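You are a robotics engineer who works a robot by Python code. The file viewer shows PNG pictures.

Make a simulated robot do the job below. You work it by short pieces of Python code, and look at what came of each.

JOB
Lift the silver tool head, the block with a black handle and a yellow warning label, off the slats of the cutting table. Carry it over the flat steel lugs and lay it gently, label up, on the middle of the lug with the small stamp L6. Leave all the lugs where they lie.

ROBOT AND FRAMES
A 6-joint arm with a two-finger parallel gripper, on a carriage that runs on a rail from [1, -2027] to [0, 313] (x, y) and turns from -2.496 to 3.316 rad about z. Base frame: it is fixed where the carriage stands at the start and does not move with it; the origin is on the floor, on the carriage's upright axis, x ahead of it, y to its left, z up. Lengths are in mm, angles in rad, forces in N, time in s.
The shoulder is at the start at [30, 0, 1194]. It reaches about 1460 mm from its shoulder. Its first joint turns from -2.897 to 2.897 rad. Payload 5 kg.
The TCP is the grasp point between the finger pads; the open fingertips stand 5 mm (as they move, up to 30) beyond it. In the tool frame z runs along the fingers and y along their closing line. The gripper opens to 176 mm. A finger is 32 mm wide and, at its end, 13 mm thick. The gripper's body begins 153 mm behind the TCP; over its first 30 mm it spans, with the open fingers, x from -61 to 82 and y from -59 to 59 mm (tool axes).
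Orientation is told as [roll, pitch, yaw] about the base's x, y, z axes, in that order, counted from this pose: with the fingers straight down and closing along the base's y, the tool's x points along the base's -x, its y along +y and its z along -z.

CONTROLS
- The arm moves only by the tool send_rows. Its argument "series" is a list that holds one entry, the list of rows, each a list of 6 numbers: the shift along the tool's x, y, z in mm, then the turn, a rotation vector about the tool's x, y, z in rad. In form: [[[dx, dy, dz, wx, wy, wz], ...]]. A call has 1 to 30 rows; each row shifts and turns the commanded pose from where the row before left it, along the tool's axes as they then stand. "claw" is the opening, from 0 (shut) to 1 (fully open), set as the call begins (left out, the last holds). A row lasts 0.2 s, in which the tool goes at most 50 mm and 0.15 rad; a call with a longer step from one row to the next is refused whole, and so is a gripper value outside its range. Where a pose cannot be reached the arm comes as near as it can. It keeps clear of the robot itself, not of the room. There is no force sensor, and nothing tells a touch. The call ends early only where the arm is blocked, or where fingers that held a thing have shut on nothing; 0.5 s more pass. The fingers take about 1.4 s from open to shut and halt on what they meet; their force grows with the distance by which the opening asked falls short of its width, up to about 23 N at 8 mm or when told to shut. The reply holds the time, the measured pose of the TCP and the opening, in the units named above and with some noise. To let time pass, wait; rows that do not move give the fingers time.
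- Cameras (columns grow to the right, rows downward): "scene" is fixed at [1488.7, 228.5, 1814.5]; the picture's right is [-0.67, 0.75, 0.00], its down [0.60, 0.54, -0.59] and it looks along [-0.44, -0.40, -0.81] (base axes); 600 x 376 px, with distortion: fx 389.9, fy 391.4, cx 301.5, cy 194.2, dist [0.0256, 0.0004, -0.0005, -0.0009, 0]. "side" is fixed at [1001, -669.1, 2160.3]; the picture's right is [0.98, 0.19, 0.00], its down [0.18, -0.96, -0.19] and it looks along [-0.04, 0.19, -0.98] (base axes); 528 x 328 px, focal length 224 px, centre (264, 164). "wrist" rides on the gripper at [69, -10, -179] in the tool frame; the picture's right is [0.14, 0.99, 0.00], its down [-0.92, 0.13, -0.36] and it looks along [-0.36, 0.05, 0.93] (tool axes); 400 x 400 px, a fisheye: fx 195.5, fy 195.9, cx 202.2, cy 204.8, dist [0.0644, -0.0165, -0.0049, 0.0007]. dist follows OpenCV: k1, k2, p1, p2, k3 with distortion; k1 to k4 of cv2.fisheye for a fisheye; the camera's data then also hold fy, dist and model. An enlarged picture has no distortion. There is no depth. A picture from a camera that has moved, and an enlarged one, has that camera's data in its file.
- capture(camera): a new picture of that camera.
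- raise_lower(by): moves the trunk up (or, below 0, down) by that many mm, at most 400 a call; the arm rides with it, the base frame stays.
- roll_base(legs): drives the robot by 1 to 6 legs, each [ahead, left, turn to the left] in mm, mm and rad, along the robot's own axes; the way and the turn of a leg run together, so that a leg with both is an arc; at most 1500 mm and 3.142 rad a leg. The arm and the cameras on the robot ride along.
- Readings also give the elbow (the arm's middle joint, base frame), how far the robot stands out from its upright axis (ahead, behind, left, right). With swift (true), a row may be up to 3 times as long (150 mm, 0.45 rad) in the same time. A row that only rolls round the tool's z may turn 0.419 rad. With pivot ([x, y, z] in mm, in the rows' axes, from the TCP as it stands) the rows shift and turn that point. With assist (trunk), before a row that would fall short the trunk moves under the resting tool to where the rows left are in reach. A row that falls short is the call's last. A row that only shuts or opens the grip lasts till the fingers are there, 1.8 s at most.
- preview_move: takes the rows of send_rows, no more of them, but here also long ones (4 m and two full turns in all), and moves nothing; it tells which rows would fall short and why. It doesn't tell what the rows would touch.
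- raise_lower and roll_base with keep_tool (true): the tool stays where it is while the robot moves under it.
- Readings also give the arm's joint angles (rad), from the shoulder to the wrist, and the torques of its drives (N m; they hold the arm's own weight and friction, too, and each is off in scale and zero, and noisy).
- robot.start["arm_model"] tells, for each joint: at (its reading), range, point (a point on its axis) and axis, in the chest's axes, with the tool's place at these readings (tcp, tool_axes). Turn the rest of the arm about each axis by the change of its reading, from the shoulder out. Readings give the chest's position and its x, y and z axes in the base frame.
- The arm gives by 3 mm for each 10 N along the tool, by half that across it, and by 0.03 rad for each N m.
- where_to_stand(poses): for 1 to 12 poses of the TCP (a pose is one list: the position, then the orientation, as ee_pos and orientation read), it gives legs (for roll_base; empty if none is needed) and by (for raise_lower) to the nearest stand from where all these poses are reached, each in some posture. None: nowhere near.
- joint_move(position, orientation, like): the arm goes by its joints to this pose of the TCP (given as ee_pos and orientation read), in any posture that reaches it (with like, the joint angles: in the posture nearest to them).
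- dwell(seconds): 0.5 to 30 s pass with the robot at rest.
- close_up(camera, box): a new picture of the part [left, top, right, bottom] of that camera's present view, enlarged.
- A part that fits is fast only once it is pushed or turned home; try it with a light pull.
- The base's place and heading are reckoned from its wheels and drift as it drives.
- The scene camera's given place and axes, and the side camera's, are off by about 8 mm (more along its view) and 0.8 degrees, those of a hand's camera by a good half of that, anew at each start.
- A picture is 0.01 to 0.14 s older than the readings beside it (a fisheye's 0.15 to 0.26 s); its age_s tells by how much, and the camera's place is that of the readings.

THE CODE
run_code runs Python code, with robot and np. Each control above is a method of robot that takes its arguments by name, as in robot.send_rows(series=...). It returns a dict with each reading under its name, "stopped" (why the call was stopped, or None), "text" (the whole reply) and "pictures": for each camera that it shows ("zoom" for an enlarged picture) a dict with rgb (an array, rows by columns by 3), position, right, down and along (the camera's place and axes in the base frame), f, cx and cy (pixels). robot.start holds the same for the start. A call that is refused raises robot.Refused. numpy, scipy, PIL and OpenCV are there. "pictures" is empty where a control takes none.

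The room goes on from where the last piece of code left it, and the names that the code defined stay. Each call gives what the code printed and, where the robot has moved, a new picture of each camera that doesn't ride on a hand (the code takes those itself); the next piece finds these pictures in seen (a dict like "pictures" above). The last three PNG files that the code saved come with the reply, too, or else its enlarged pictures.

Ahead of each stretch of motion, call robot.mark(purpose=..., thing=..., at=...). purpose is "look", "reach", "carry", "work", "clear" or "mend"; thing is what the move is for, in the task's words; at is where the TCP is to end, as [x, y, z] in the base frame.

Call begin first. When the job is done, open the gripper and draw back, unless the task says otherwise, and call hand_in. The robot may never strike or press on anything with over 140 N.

Request:
begin()

```text
The code runs in /workdir/runs/start0.
time_s: 0.0
ee_pos: [618.4, 44.0, 1218.0]
orientation: [-0.001, 0.0, 0.001]
opening: 175.9
joint angles: [-0.075, 0.241, 0.0, 2.019, 0.0, 0.881, 0.075]
joint torques: [-0.85, -38.9, 3.52, -15.29, -0.21, -0.81, -0.15]
elbow: [225.7, 11.9, 1815.5]
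trunk travel left (down, up): [-161.0, 189.0]
robot x, y, heading: [1.8, 3.6, -0.0]
stands out: [679.0, 247.0, 543.0, 2257.0]
chest position: [0.1, -0.3, 1193.9]
chest axes: [[1.0, 0.0, 0.0], [0.0, 1.0, 0.0], [0.0, 0.0, 1.0]]
at 0 s; pictures: scene, side
```

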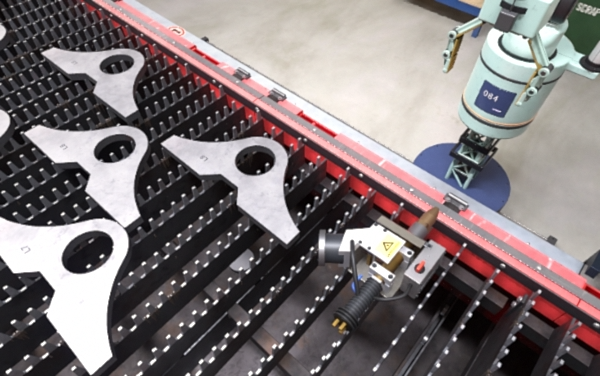

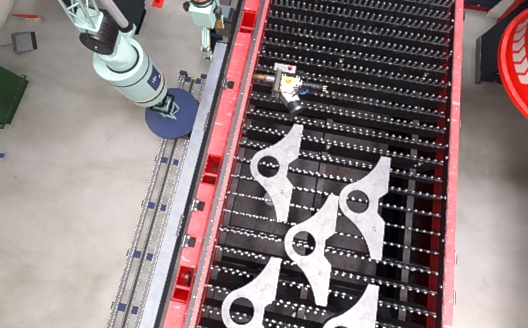

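```python
print(robot.start.keys())
print(robot.start['arm_model'])
print({k:v for k,v in robot.start['pictures']['scene'].items() if k!='rgb'})
from PIL import Image
def save(p,name):
    Image.fromarray(p['rgb']).save(name)
r=robot.close_up(camera='scene',box=[300,190,480,350]); z1=r['pictures']['zoom']; save(z1,'z1.png'); print({k:v for k,v in z1.items() if k!='rgb'}, z1['rgb'].shape)
r=robot.close_up(camera='side',box=[245,50,335,125]); z2=r['pictures']['zoom']; save(z2,'z2.png')
r=robot.capture(camera='wrist'); w0=r['pictures']['wrist']; save(w0,'w0.png')
```

```text
dict_keys(['stopped', 'text', 'time_s', 'ee_pos', 'orientation', 'opening', 'joint angles', 'joint torques', 'elbow', 'trunk travel left (down, up)', 'robot x, y, heading', 'stands out', 'chest position', 'chest axes', 'pictures', 'arm_model'])
{'at': [-0.0754, 0.24016, 0.0, 2.01987, -0.00017, 0.88157, 0.0754], 'range': [[-2.86234, 2.86234], [-1.46608, 2.05949], [0.0, 0.0], [0.03491, 2.56563], [-2.86234, 2.86234], [-2.00713, 2.00713], [-3.00197, 3.00197]], 'point': [[30.0, 0.0, -178.0], [30.0, 0.0, 0.0], [76.2, 3.5, 189.3], [227.6, 14.9, 620.3], [372.0, 25.8, 559.3], [618.2, 44.4, 355.9], [618.2, 44.4, 285.9]], 'axis': [[0.0, 0.0, -1.0], [-0.0753, 0.9972, 0.0], [0.0, 0.0, 0.0], [-0.0753, 0.9972, 0.0], [0.7696, 0.0581, -0.6359], [-0.0754, 0.9972, -0.0001], [0.0001, -0.0001, -1.0]], 'slides': [False, False, False, False, False, False, False], 'tcp': [618.2, 44.4, 22.9], 'tool_axes': [[-1.0, -0.0001, -0.0001], [-0.0001, 1.0, -0.0001], [0.0001, -0.0001, -1.0]]}
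{'position': array([1488.7,  228.5, 1814.5]), 'right': array([-0.6667,  0.7453,  0.    ]), 'down': array([ 0.6004,  0.5371, -0.5925]), 'along': array([-0.4416, -0.395 , -0.8056]), 'f': 389.9, 'cx': 301.5, 'cy': 194.2, 'fy': 391.4, 'dist': array([ 0.0256,  0.0004, -0.0005, -0.0009,  0.    ]), 'model': 'radial', 'age_s': 0.051}
{'position': array([1488.7,  228.5, 1814.5]), 'right': array([-0.6667,  0.7453,  0.    ]), 'down': array([ 0.6004,  0.5371, -0.5925]), 'along': array([-0.4416, -0.395 , -0.8056]), 'f': 924.7, 'cx': 90.9, 'cy': 9.8, 'age_s': 0.051} (377, 600, 3)
at 0 s; pictures: z1.png, z2.png, w0.png
```

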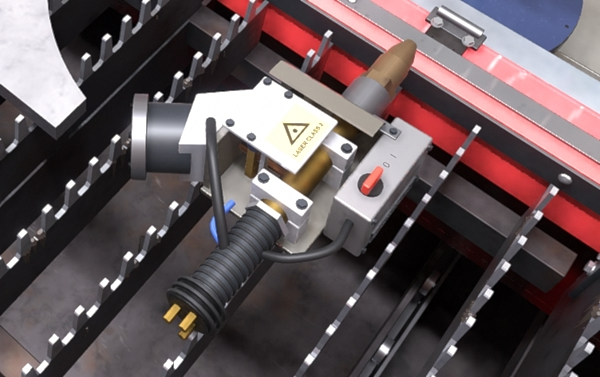

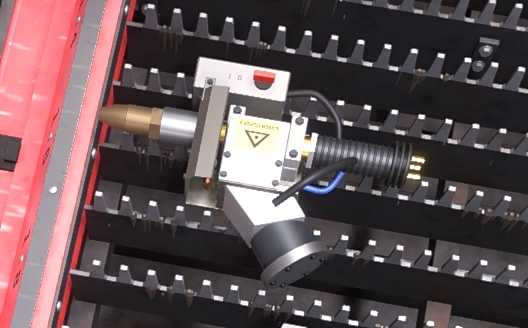

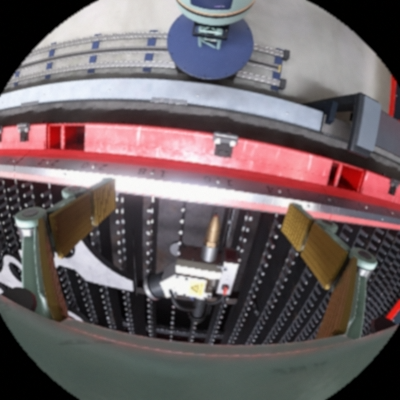

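```python
def zoom(cam,box,name=None):
    r=robot.close_up(camera=cam,box=box); z=r['pictures']['zoom']
    if name: save(z,name)
    return z
zs=[]
for c in [(204,159),(64,148),(27,250),(78,66)]:
    zs.append(zoom('scene',[c[0]-24,c[1]-15,c[0]+24,c[1]+15]))
im=np.vstack([np.hstack([zs[0]['rgb'],zs[1]['rgb']]),np.hstack([zs[2]['rgb'],zs[3]['rgb']])])
Image.fromarray(im).save('a.png')
z=zoom('side',[200,110,420,328],'b.png')
z=zoom('scene',[0,0,300,250],'c.png')
```

```text
at 0 s; pictures: a.png, b.png, c.png
```

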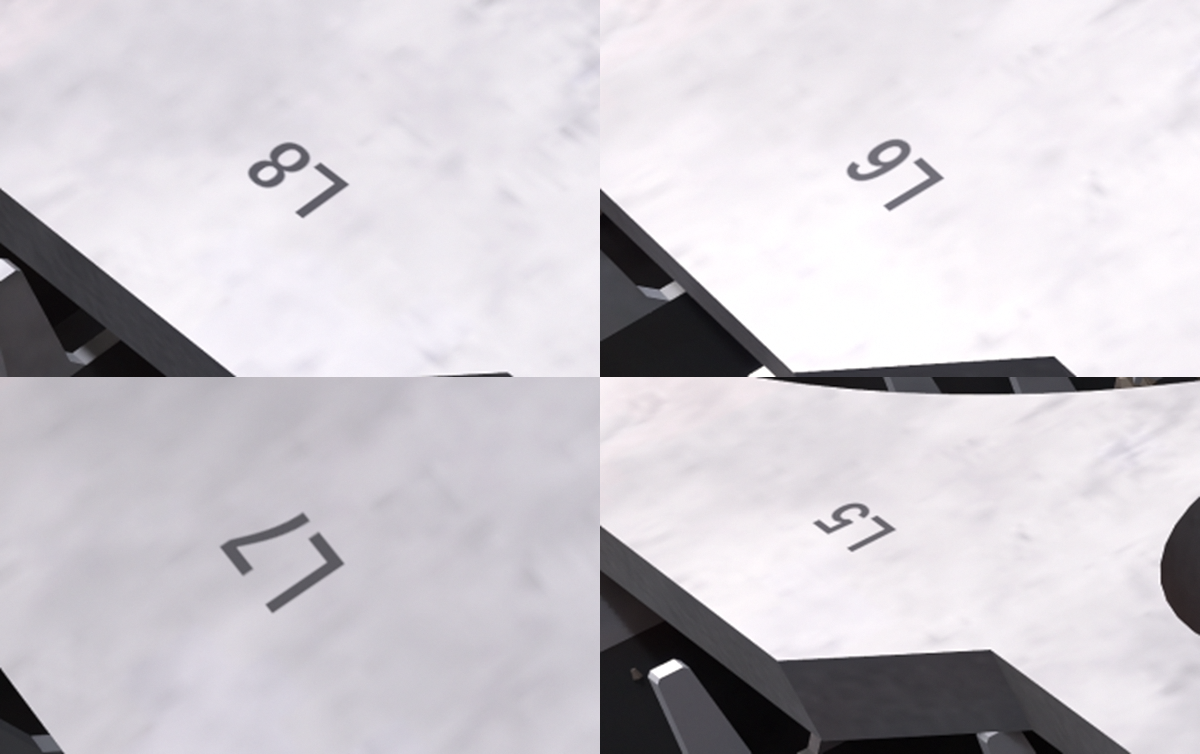

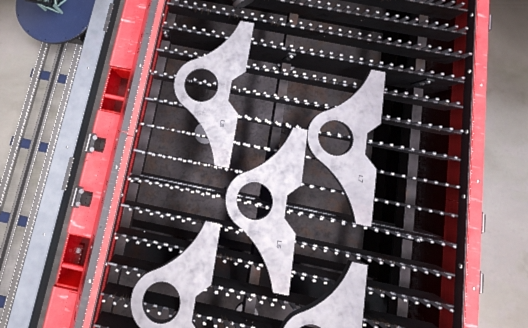

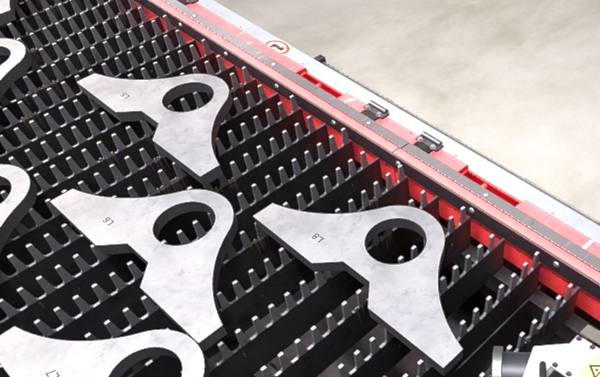

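```python
Image.fromarray(zs[1]['rgb']).rotate(210).save('a.png')
Ls=zoom('scene',[15,110,165,235]); Ld=zoom('side',[265,190,365,310])
def big(z,name,k=2):
    im=Image.fromarray(z['rgb']); im.resize((im.width*k,im.height*k),Image.LANCZOS).save(name)
big(Ls,'b.png'); big(Ld,'c.png')
```

```text
at 0 s; pictures: a.png, b.png, c.png
```

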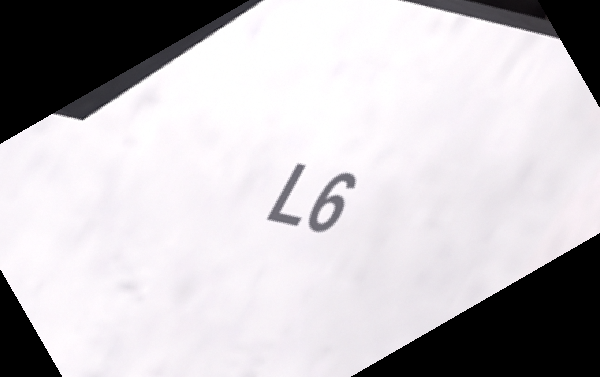

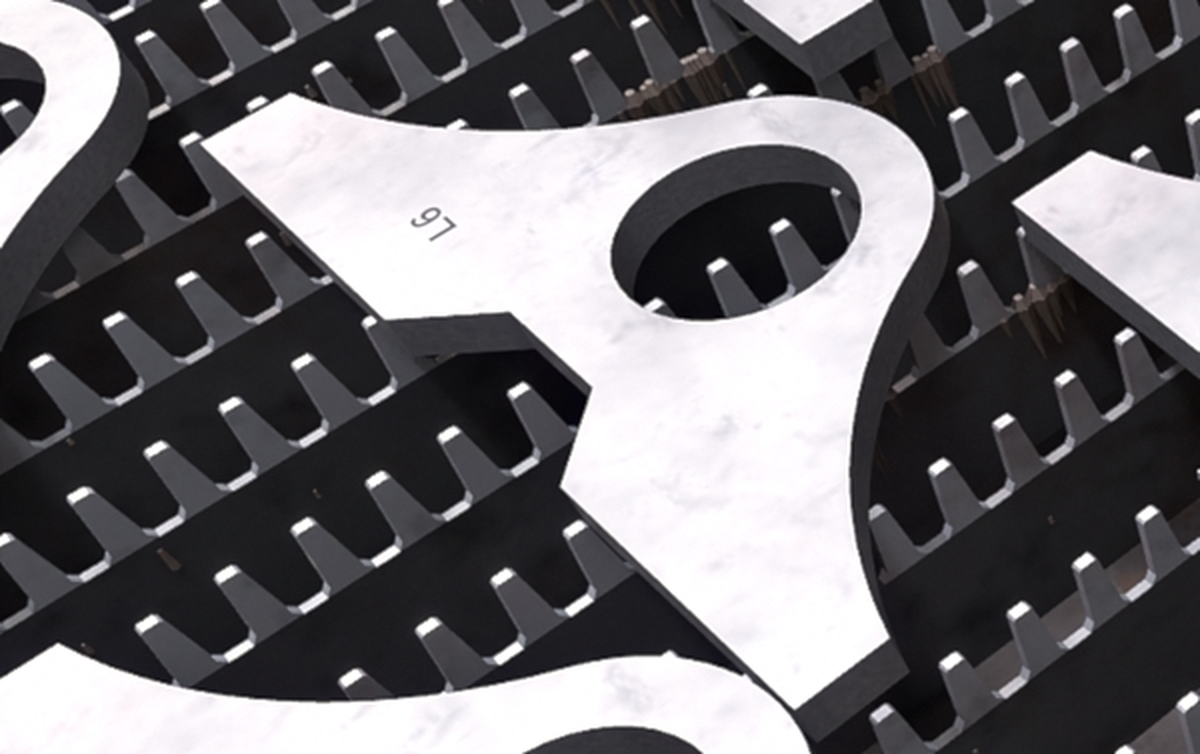

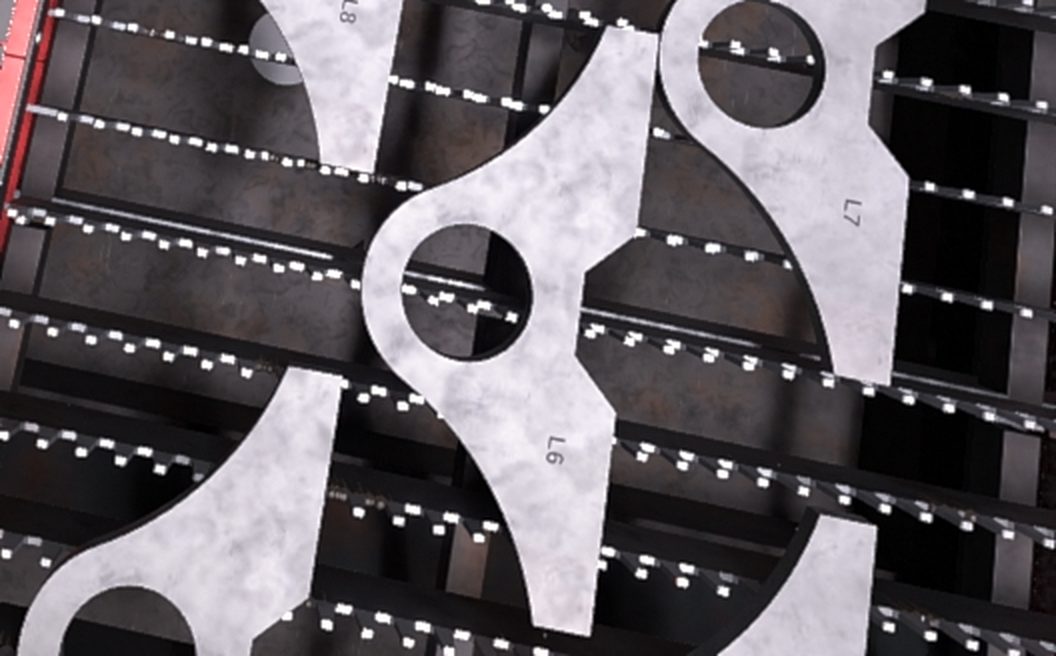

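```python
import cv2
def ray(p,uv,k=1):
    u,v=(uv[0]+.5)/k-.5,(uv[1]+.5)/k-.5
    f=p['f'];fy=p.get('fy',f)
    K=np.array([[f,0,p['cx']],[0,fy,p['cy']],[0,0,1.]])
    if p.get('model')=='radial':
        x,y=cv2.undistortPoints(np.array([[[u,v]]],float),K,np.array(p['dist']))[0,0]
    elif p.get('model') is not None and 'dist' in p:
        x,y=cv2.fisheye.undistortPoints(np.array([[[u,v]]],float),K,np.array(p['dist']))[0,0]
    else: x,y=(u-p['cx'])/f,(v-p['cy'])/fy
    d=np.array(p['right'])*x+np.array(p['down'])*y+np.array(p['along'])
    return np.array(p['position'],float),d/np.linalg.norm(d)
def tri(*rays):
    A=np.zeros((3,3));b=np.zeros(3)
    for o,d in rays:
        M=np.eye(3)-np.outer(d,d);A+=M;b+=M@o
    P=np.linalg.solve(A,b)
    return P,[np.linalg.norm(np.cross(P-o,d)) for o,d in rays]
def onz(r,z):
    o,d=r; return o+d*(z-o[2])/d[2]
np.set_printoptions(precision=1,suppress=True)
Lpairs=[((201,144),(591,636)),((291,93),(533,625)),((384,320),(616,413)),((511,312),(575,354)),((592,387),(584,272)),((561,486),(636,235)),((796,710),(657,35)),((890,637),(606,27)),((434,223),(555,450))]
for a,b in Lpairs:
    print(tri(ray(Ls,a,2),ray(Ld,b,2)))
Ts=zoom('scene',[310,200,455,340]); Td=zoom('side',[250,60,332,118])
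big(Ts,'a.png');big(Td,'b.png')
Tw=zoom('wrist',[140,205,260,325]); big(Tw,'c.png')
print({k:v for k,v in Tw.items() if k!='rgb'})
```

```text
(array([ 1408. , -1098.3,   871.1]), [np.float64(7.754448498193585), np.float64(7.754448498193865)])
(array([ 1353.8, -1100.2,   869.9]), [np.float64(6.593064361880897), np.float64(6.593064361880792)])
(array([1404.6, -896. ,  874. ]), [np.float64(7.445165152048631), np.float64(7.445165152048799)])
(array([1357.4, -849.1,  875.7]), [np.float64(7.137198887919054), np.float64(7.1371988879192845)])
(array([1355.9, -770.7,  876.2]), [np.float64(6.676086455395692), np.float64(6.676086455395606)])
(array([1400.9, -725. ,  877. ]), [np.float64(7.898432654545851), np.float64(7.898432654545386)])
(array([1396.6, -523.2,  879.8]), [np.float64(7.162075740313748), np.float64(7.162075740313941)])
(array([1344.1, -524.9,  879.5]), [np.float64(6.892973576637777), np.float64(6.892973576638049)])
(array([1351.4, -941.1,  873.4]), [np.float64(6.762388259133817), np.float64(6.76238825913362)])
{'position': array([ 548.9,   35. , 1396.8]), 'right': array([-0.1,  1. ,  0. ]), 'down': array([0.9, 0.1, 0.4]), 'along': array([ 0.4,  0.1, -0.9]), 'f': 565.1, 'cx': 207.5, 'cy': -0.9, 'age_s': 0.208}
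at 0 s; pictures: a.png, b.png, c.png
```

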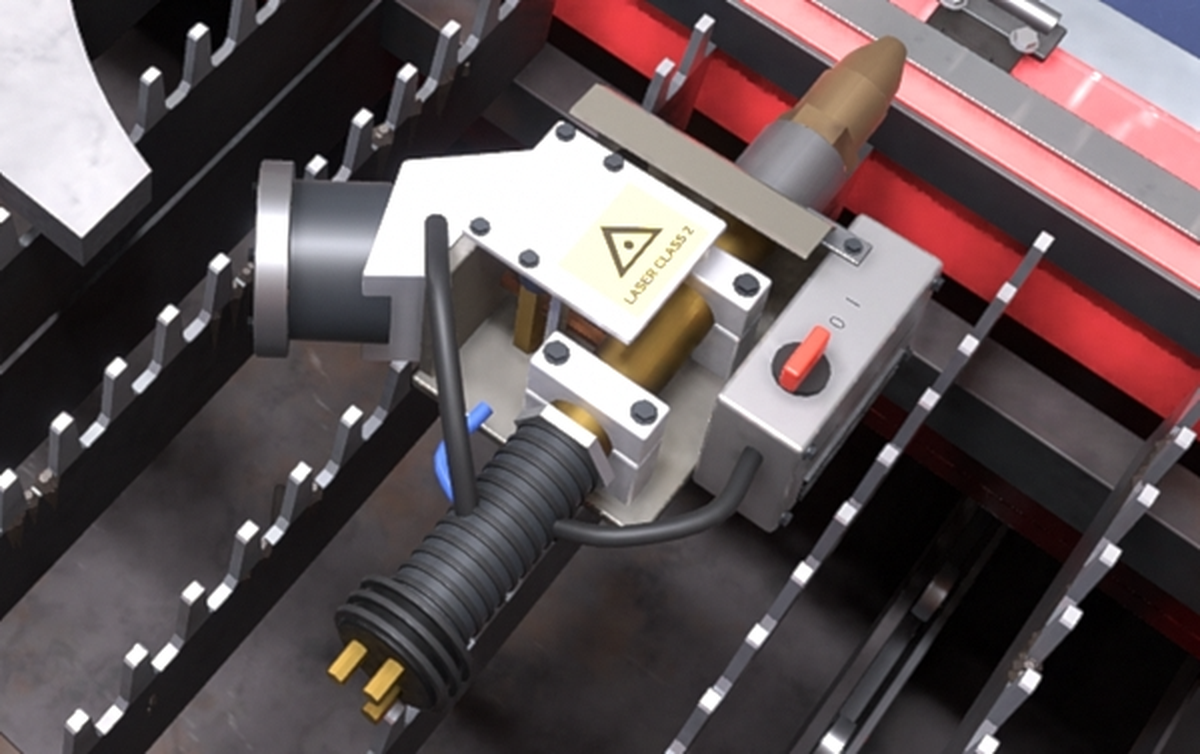

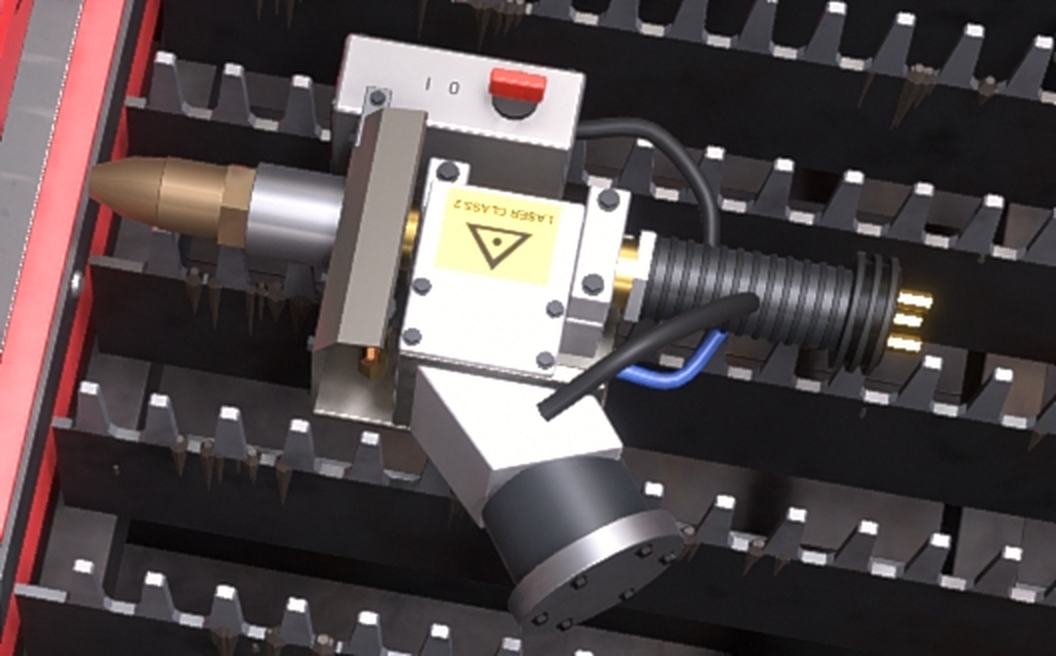

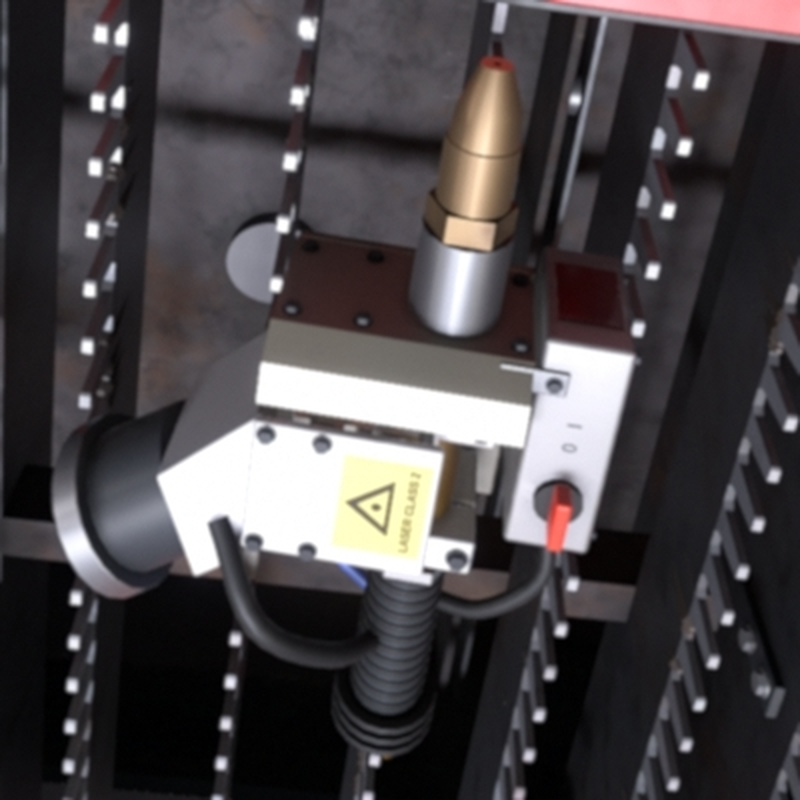

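```python
feat={'dot':((628,244),(496,241),(376,507)),
'A':((565,131),(412,336),(266,434)),'B':((613,161),(421,285),(322,443)),'C':((480,226),(545,359),(254,542)),'D':((528,258),(555,308),(307,551)),
'cb+':((644,411),(608,198),(456,560)),'cb-':((556,351),(592,283),None),'cf+':((746,284),(448,170),None),'sw':((852,245),(377,97),(554,385)),'0':((838,322),(454,88),(569,448))}
for n,f in feat.items():
    P,e=tri(*[ray(p,uv,2) for p,uv in zip((Ts,Td,Tw),f) if uv])
    print(n,P,np.array(e))
L8s=zoom('scene',[155,125,305,255]); L8d=zoom('side',[240,115,320,230]); 
big(L8s,'a.png');big(L8d,'b.png')
L8w=zoom('wrist',[40,215,150,325]); big(L8w,'c.png')
```

```text
dot [997.7  75.9 959.3] [4.2 5.1 4.1]
A [963.9  17.2 954.1] [3.8 5.3 4. ]
B [963.6  44.9 956.5] [4.1 5.3 4.2]
C [1033.7   17.6  955.1] [3.9 5.2 3.5]
D [1033.8   45.1  957.7] [4.1 5.5 4. ]
cb+ [1051.2  125.5  937.6] [4.7 5.9 4.6]
cb- [1054.4   75.3  942.6] [2.6 2.6]
cf+ [969.8 122.  947.2] [1.3 1.3]
sw [920.8 153.4 947.3] [5.3 5.9 5.5]
0 [959.7 168.5 945.8] [5.1 6.1 5.3]
at 0 s; pictures: a.png, b.png, c.png
```

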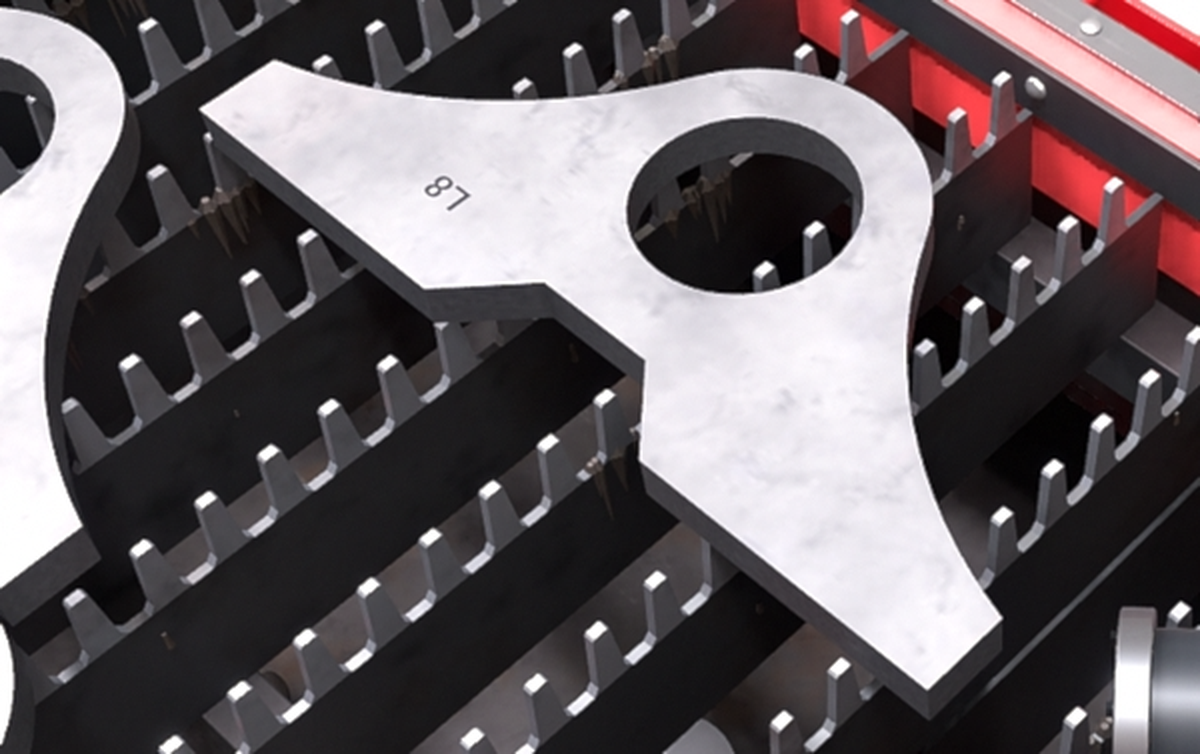

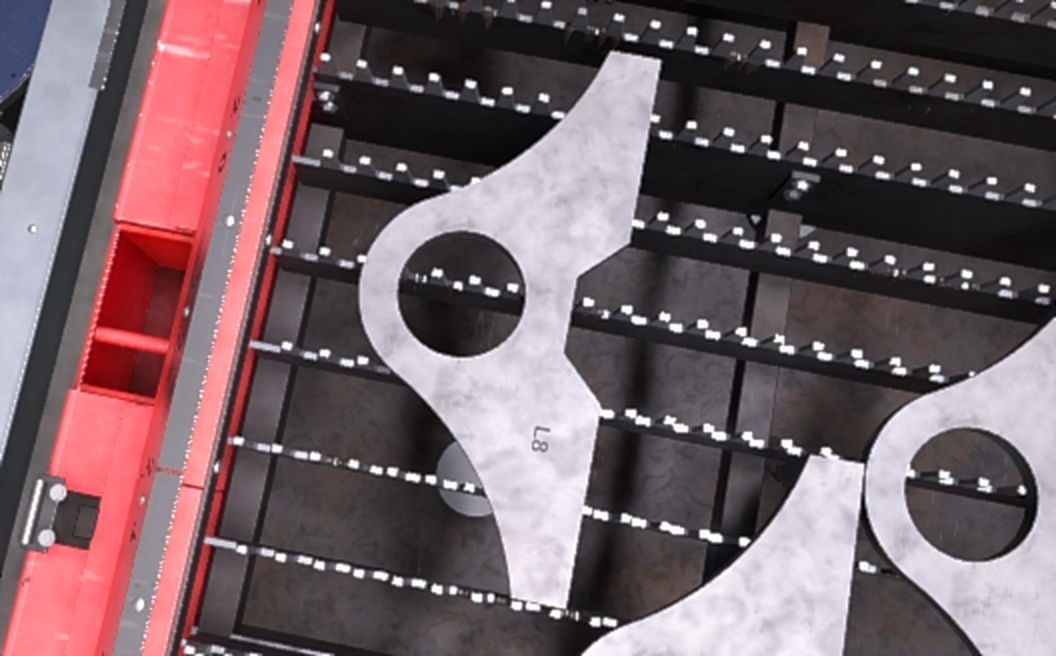

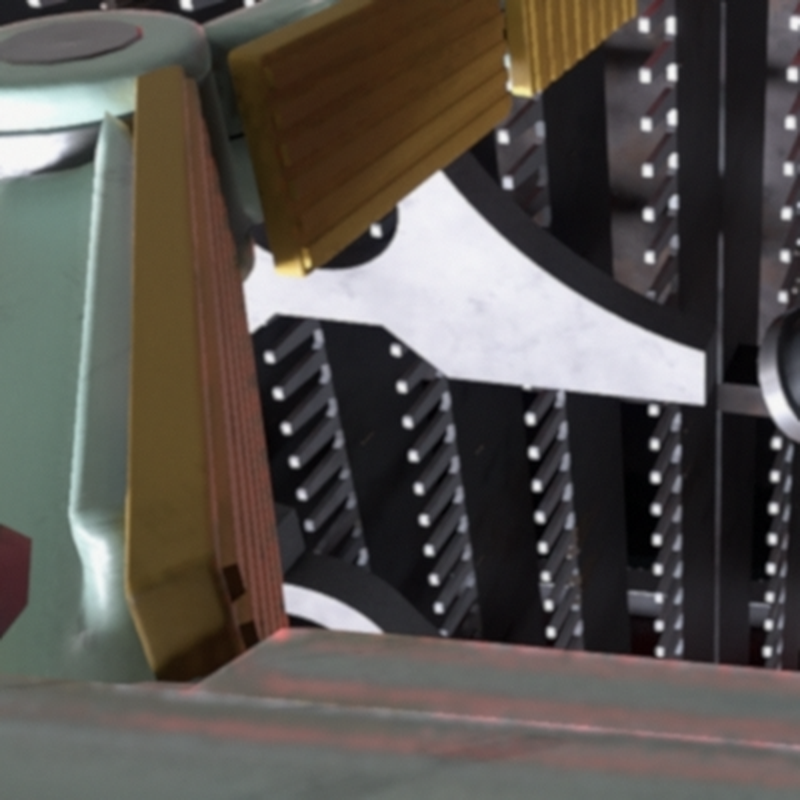

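```python
from scipy.optimize import least_squares
from scipy.spatial.transform import Rotation as Rot
obs=[]
for n,f in feat.items():
    for c,p,uv in zip(('scene','side','wrist'),(Ts,Td,Tw),f):
        if uv: obs.append((c,p,uv,2,n))
for i,(a,b) in enumerate(Lpairs):
    obs.append(('scene',Ls,a,2,f'L6_{i}'));obs.append(('side',Ld,b,2,f'L6_{i}'))
L8p=[((200,108),(566,608),None),((275,59),(511,597),None),((424,289),(600,408),None),((545,282),(565,352),(275,313)),((645,361),(577,276),(383,324)),((640,461),(630,242),(447,375)),((927,690),(661,59),(705,405)),((1002,618),(612,51),(705,351)),((446,193),(540,439),None)]
for i,f in enumerate(L8p):
    for c,p,uv in zip(('scene','side','wrist'),(L8s,L8d,L8w),f):
        if uv: obs.append((c,p,uv,2,f'L8_{i}'))
cams=['scene','side','wrist']
def camR(p): 
    R=np.array([p['right'],p['down'],p['along']],float).T
    return R
def cray(c,p,uv,k=1,corr=None):
    corr=CORR if corr is None else corr
    o,d=ray(p,uv,k); R=camR(p); x=corr[c]
    return o+R@x[:3], Rot.from_rotvec(R@x[3:]).apply(d)
def BA(obs,verbose=True):
    names=sorted({o[4] for o in obs})
    z={c:np.zeros(6) for c in cams}
    P0=[tri(*[cray(*o[:4],corr=z) for o in obs if o[4]==n])[0] for n in names]
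    base=[(ray(*o[1:4]),camR(o[1]),cams.index(o[0]),names.index(o[4]),o[1]['f']*o[3]) for o in obs]
    def res(x):
        C=x[:18].reshape(3,6);P=x[19:].reshape(-1,3);r=[]
        for i in range(3):
            s=1 if i<2 else .55
            r+=list(C[i,:3]/(np.array([4.5,4.5,8])*s))+list(C[i,3:]/(0.008*s))
        for (o,d),R,ci,pi,f in base:
            oo=o+R@C[ci,:3]; dd=d+np.cross(R@C[ci,3:],d)+.5*np.cross(R@C[ci,3:],np.cross(R@C[ci,3:],d))
            v=P[pi]-oo; v/=np.linalg.norm(v)
            r+=list((v-dd)*f/1.5)
        for n,p in zip(names,P):
            if n[0]=='L': r.append((p[2]-x[18])/.5)
        return np.array(r)
    x0=np.r_[np.zeros(18),876,np.ravel(P0)]
    s=least_squares(res,x0,x_scale='jac')
    cov=np.linalg.inv(s.jac.T@s.jac); sd=np.sqrt(np.diag(cov))
    corr={c:s.x[6*i:6*i+6] for i,c in enumerate(cams)}
    pts=dict(zip(names,s.x[19:].reshape(-1,3)))
    if verbose:
        print('cost',s.cost,'z',s.x[18],sd[18])
        for c in cams: print(c,corr[c][:3],np.degrees(corr[c][3:]).round(2).tolist())
        for i,n in enumerate(names): print(n,pts[n],sd[19+3*i:22+3*i])
    return corr,pts,s.x[18]
CORR,PTS,ZL=BA(obs)
```

```text
cost 9.49698797546177 z 883.0028810799568 5.382207605774914
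scene [  0.7  -1.  -14.5] [0.13, 0.1, 0.29]
side [-2.2 -1.8  4.8] [0.01, -0.4, -0.12]
wrist [-1.1 -0.   3.2] [0.1, -0.02, -0.01]
0 [952.3 169.  944.3] [3.4 3.2 5.1]
A [956.2  17.2 954. ] [3.3 2.9 5. ]
B [955.9  45.  956.1] [3.3 2.9 5. ]
C [1026.1   17.5  954.1] [3.4 2.9 5. ]
D [1026.2   45.1  956.5] [3.4 2.9 5. ]
L6_0 [ 1399.5 -1093.2   883. ] [6.  8.  5.4]
L6_1 [ 1345.9 -1094.6   883. ] [5.8 7.9 5.4]
L6_2 [1396.8 -894.   883. ] [5.6 6.6 5.4]
L6_3 [1349.7 -848.6  883.1] [5.3 6.3 5.4]
L6_4 [1348.6 -770.6  883. ] [5.2 5.8 5.4]
L6_5 [1393.4 -725.   883. ] [5.3 5.6 5.4]
L6_6 [1390.  -524.3  882.9] [5.  4.6 5.4]
L6_7 [1337.2 -526.   882.9] [4.8 4.5 5.4]
L6_8 [1343.7 -938.9  883. ] [5.5 6.8 5.4]
L8_0 [1125.6 -716.3  883.1] [4.4 5.2 5.4]
L8_1 [1072.5 -716.1  883. ] [4.3 5.2 5.4]
L8_2 [1126.5 -517.4  882.8] [4.1 4.2 5.4]
L8_3 [1081.1 -470.9  883.1] [3.9 4.  5.4]
L8_4 [1081.4 -391.5  883. ] [3.8 3.7 5.4]
L8_5 [1127.  -346.8  883. ] [3.9 3.5 5.4]
L8_6 [1127.7 -147.   883.2] [3.8 3.1 5.4]
L8_7 [1074.5 -147.1  883. ] [3.7 3.1 5.4]
L8_8 [1073.9 -560.9  883. ] [4.1 4.4 5.4]
cb+ [1043.9  125.9  935.5] [3.5 3.1 5.1]
cb- [1043.8   78.   931.3] [3.5 3.  5.2]
cf+ [957.7 125.9 935.5] [3.4 3.1 5.2]
dot [990.1  76.1 958.2] [3.4 3.  5. ]
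sw [913.5 153.7 946.3] [3.3 3.2 5.1]
at 0 s; pictures: none, as the robot has not moved
```

```python
Ts2=zoom('scene',[330,255,420,335]); big(Ts2,'a.png')
Td2=zoom('side',[268,70,312,105]); big(Td2,'b.png')
Ts3=zoom('scene',[315,215,400,290]); big(Ts3,'c.png')
```

```text
at 0 s; pictures: a.png, b.png, c.png
```

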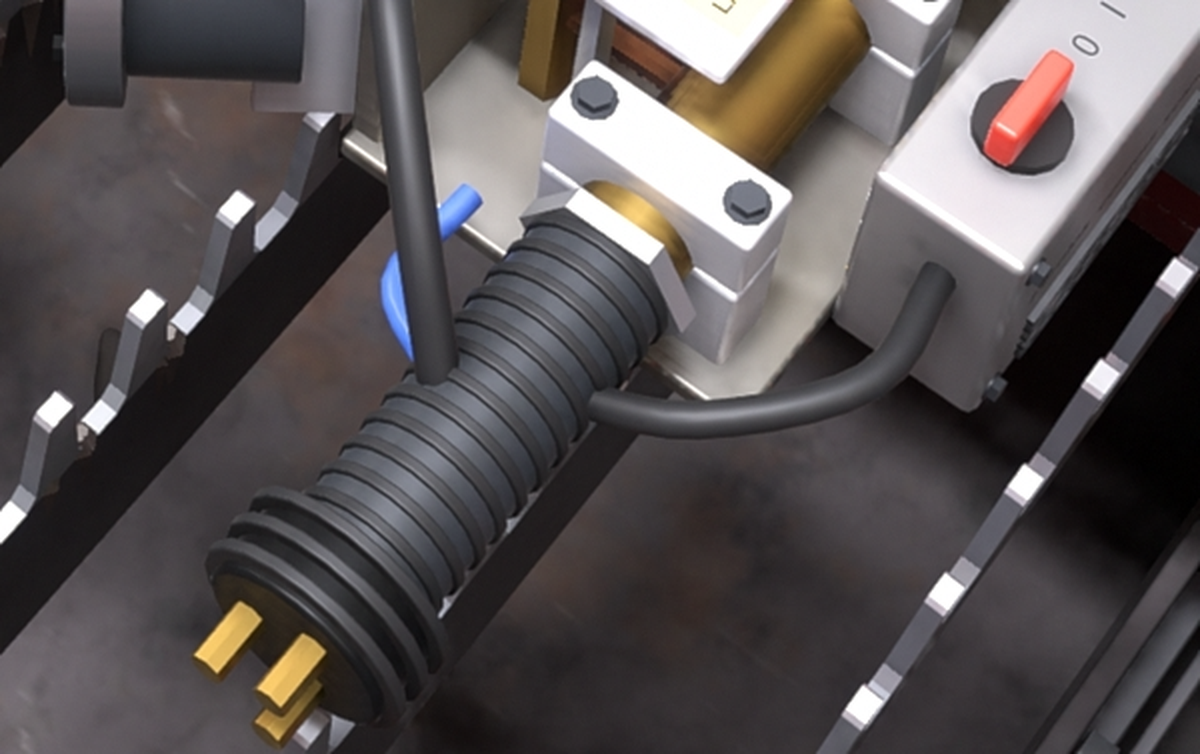

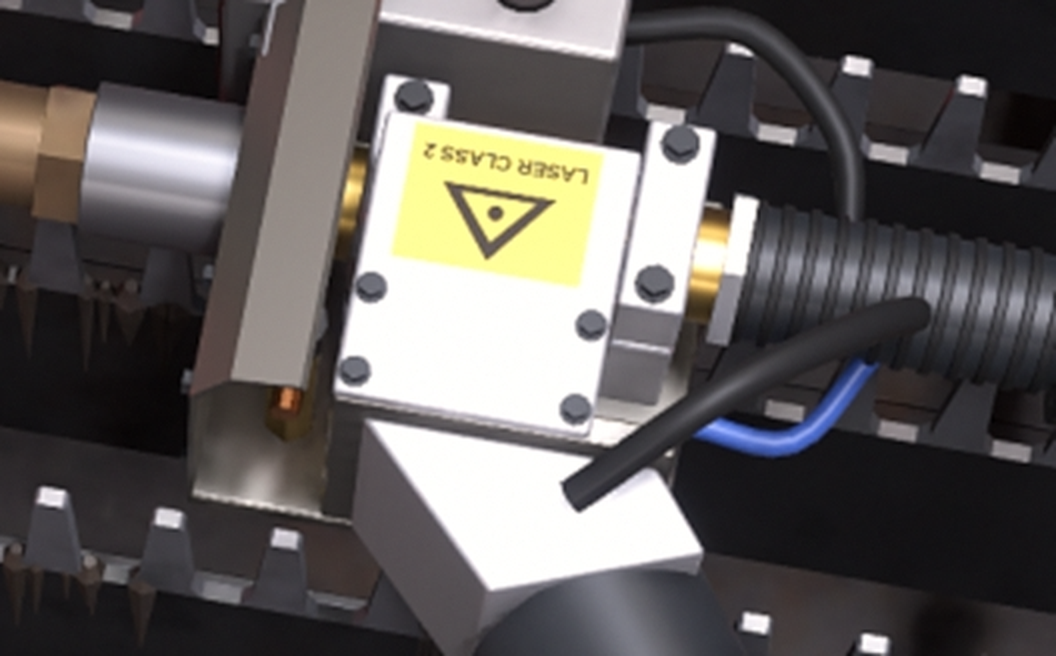

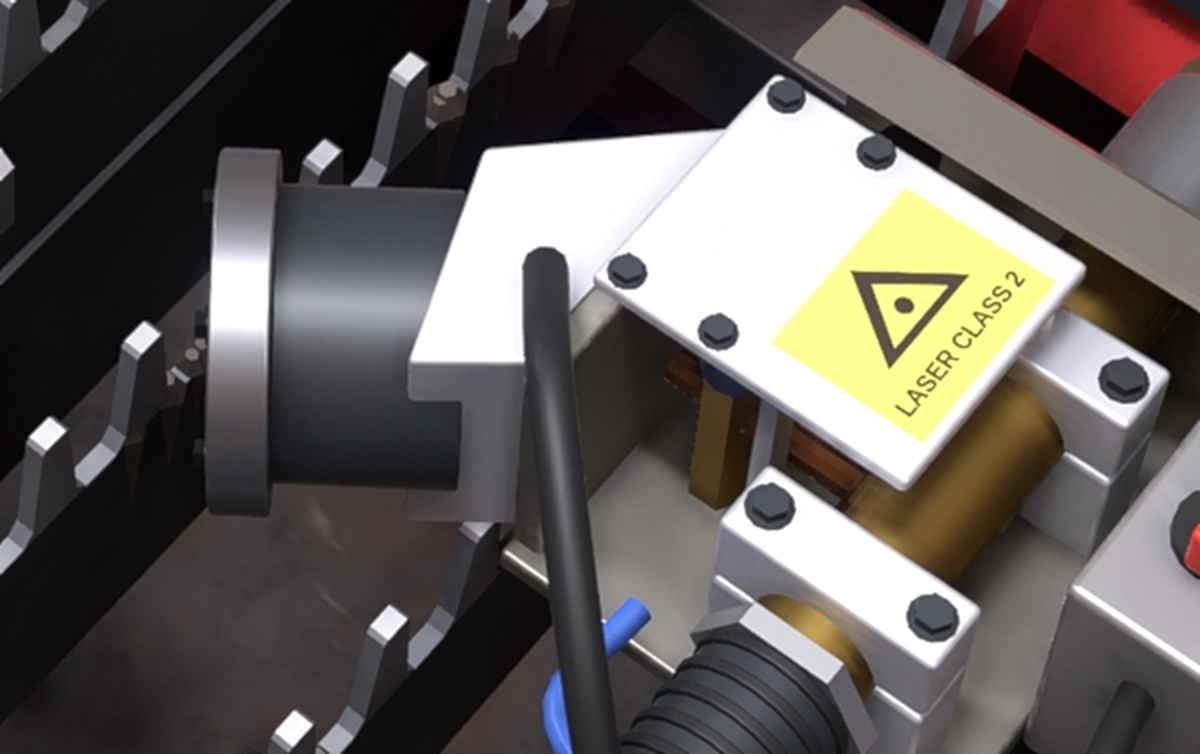

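```python
def S(p,uv): return cray('scene',p,uv,2)
def D(p,uv): return cray('side',p,uv,2)
def W(p,uv): return cray('wrist',p,uv,2)
M={
'top f-':(S(Ts3,(775,73)),D(Td2,(335,394))),
'top f+':(S(Ts3,(1086,268)),D(Td2,(393,112)),W(Tw,(443,448))),
'top b+':(S(Ts3,(902,484)),D(Td2,(639,153))),
'top b-':(S(Ts3,(594,277)),D(Td2,(591,432))),
'shield b-':(S(Ts3,(793,54)),D(Td2,(303,387)),W(Tw,(257,405))),
'shield m-':(S(Ts3,(846,6)),D(Td2,(232,376)),W(Tw,(260,363))),
'shield f-':(D(Td2,(191,394)),W(Tw,(270,320))),
'shield b+':(S(Ts,(806,256)),D(Td,(427,112)),W(Tw,(525,445))),
'base f-':(D(Td2,(194,495)),W(Tw,(297,234))),
'base b-':(S(Ts3,(501,552)),D(Td2,(668,560))),
'wedge f':(S(Ts3,(485,149)),D(Td2,(488,590)),W(Tw,(158,477))),
'wedge b':(S(Ts3,(410,362)),D(Td2,(702,553)),W(Tw,(196,576))),
'clamp b-b':(S(Ts3,(720,521)),D(Td2,(684,311))),
'clamp b+b':(S(Ts3,(932,668)),D(Td2,(715,130))),
'cable wedge':(S(Ts3,(546,262)),D(Td2,(573,497)),W(Tw,(218,523))),
'cable handle':(S(Ts2,(435,372)),D(Td2,(922,312)),W(Tw,(374,640))),
'nozzle':(D(Td,(90,178)),W(Tw,(497,63))),
'pin+':(S(Ts2,(273,698)),D(Td,(931,301))),
'pin-':(S(Ts2,(210,665)),D(Td,(921,322))),
'pinlow':(S(Ts2,(270,734)),D(Td,(920,346))),
'box b+':(S(Ts2,(1026,270)),D(Td,(585,73)),W(Tw,(589,552))),
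'box b-':(S(Ts2,(878,174)),D(Td,(572,147)),W(Tw,(505,540))),
'box f+':(S(Ts,(942,262)),D(Td,(349,35)),W(Tw,(634,352))),
'blue end':(S(Ts2,(472,195)),D(Td2,(690,425))),
'switch':(S(Ts2,(1030,95)),D(Td,(517,77)),W(Tw,(560,525))),
}
Q={}
for n,r in M.items():
    P,e=tri(*r);Q[n]=P;print(n,P,np.array(e))
def proj(c,p,P,k=1):
    R=camR(p);x=CORR[c];o=np.array(p['position'])+R@x[:3]
    v=Rot.from_rotvec(-R@x[3:]).apply(np.reshape(P,(-1,3))-o)@R
    return np.c_[(v[:,0]/v[:,2]*p['f']+p['cx']+.5)*k-.5,(v[:,1]/v[:,2]*p.get('fy',p['f'])+p['cy']+.5)*k-.5]
# lug thickness
for top,bot,p in [('L8_6',(929,720),L8s),('L8_7',(1001,648),L8s),('L6_7',(908,671),Ls),('L6_6',(815,742),Ls),('L6_3',(535,348),Ls)]:
    print(top,tri(S(p,bot),(PTS[top],np.array([0,0,1.]))))
```

```text
top f- [951.3  10.3 950.5] [0.8 0.8]
top f+ [951.3 104.6 956.7] [1.  1.6 1. ]
top b+ [1031.5  104.1  958.4] [0.3 0.3]
top b- [1032.2   11.7  951.7] [0.5 0.5]
shield b- [942.   10.7 950. ] [0.2 0.5 0.5]
shield m- [918.9  11.1 947.7] [0.8 0.2 0.9]
shield f- [906.2  11.9 931.1] [0.1 0.1]
shield b+ [941.2 142.3 958.6] [0.7 0.4 0.9]
base f- [907.6  18.3 852.5] [1.1 1.1]
base b- [1068.    20.8  862.3] [0. 0.]
wedge f [1010.4  -37.2  933.7] [0.2 0.5 0.5]
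wedge b [1074.2  -12.6  935.5] [0.4 1.  0.8]
clamp b-b [1055.1   71.2  929.3] [0.3 0.3]
clamp b+b [1054.6  133.3  933.1] [0.1 0.1]
cable wedge [1030.8   -3.4  939.6] [0.9 1.3 0.8]
cable handle [1129.7   91.   919.3] [1.  1.3 0.8]
nozzle [765.1 103.9 905.1] [0.6 0.6]
pin+ [1222.3  110.1  918.6] [1.2 1.2]
pin- [1222.3   95.4  917.2] [2.8 2.8]
pinlow [1223.1  107.8  882.5] [5.8 5.8]
box b+ [1018.7  191.1  944.9] [0.8 1.2 1.2]
box b- [1019.4  147.8  942.2] [0.5 0.6 0.1]
box f+ [891.4 189.7 942.9] [0.2 0.4 0.3]
blue end [1065.6   61.   879.8] [0.9 0.9]
switch [984.8 167.9 962.6] [0.9 0.5 0.4]
L8_6 (array([1127.8, -147. ,  854.6]), [np.float64(0.04705543444397848), np.float64(0.047055434444065895)])
L8_7 (array([1074.7, -147.3,  854.7]), [np.float64(0.32669126314955454), np.float64(0.32669126314966374)])
L6_7 (array([1337.7, -526.1,  853.4]), [np.float64(0.5352800553973582), np.float64(0.5352800553968916)])
L6_6 (array([1390.7, -524.4,  854.9]), [np.float64(0.6579246199559972), np.float64(0.6579246199556386)])
L6_3 (array([1349.9, -848.6,  854.5]), [np.float64(0.17024142852155855), np.float64(0.17024142852160037)])
at 0 s; pictures: none, as the robot has not moved
```

```python
Gs=zoom('scene',[425,0,575,115]); big(Gs,'a.png')
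Gw=zoom('wrist',[10,165,130,285]); Gw2=zoom('wrist',[270,190,390,310])
Image.fromarray(np.hstack([Gw['rgb'],Gw2['rgb']])).resize((1600,800),Image.LANCZOS).save('b.png')
Gd=zoom('side',[175,0,245,65]); big(Gd,'c.png')
for th in (0,25,30,35,40):
    r=robot.where_to_stand(poses=[[1320,-809,960,0,-np.radians(th),0]])
    print(th,r['text'])
```

```text
0 legs: None
by: None
25 legs: None
by: None
30 legs: None
by: None
35 legs: None
by: None
40 legs: None
by: None
at 0 s; pictures: scene, side, a.png, b.png, c.png
```

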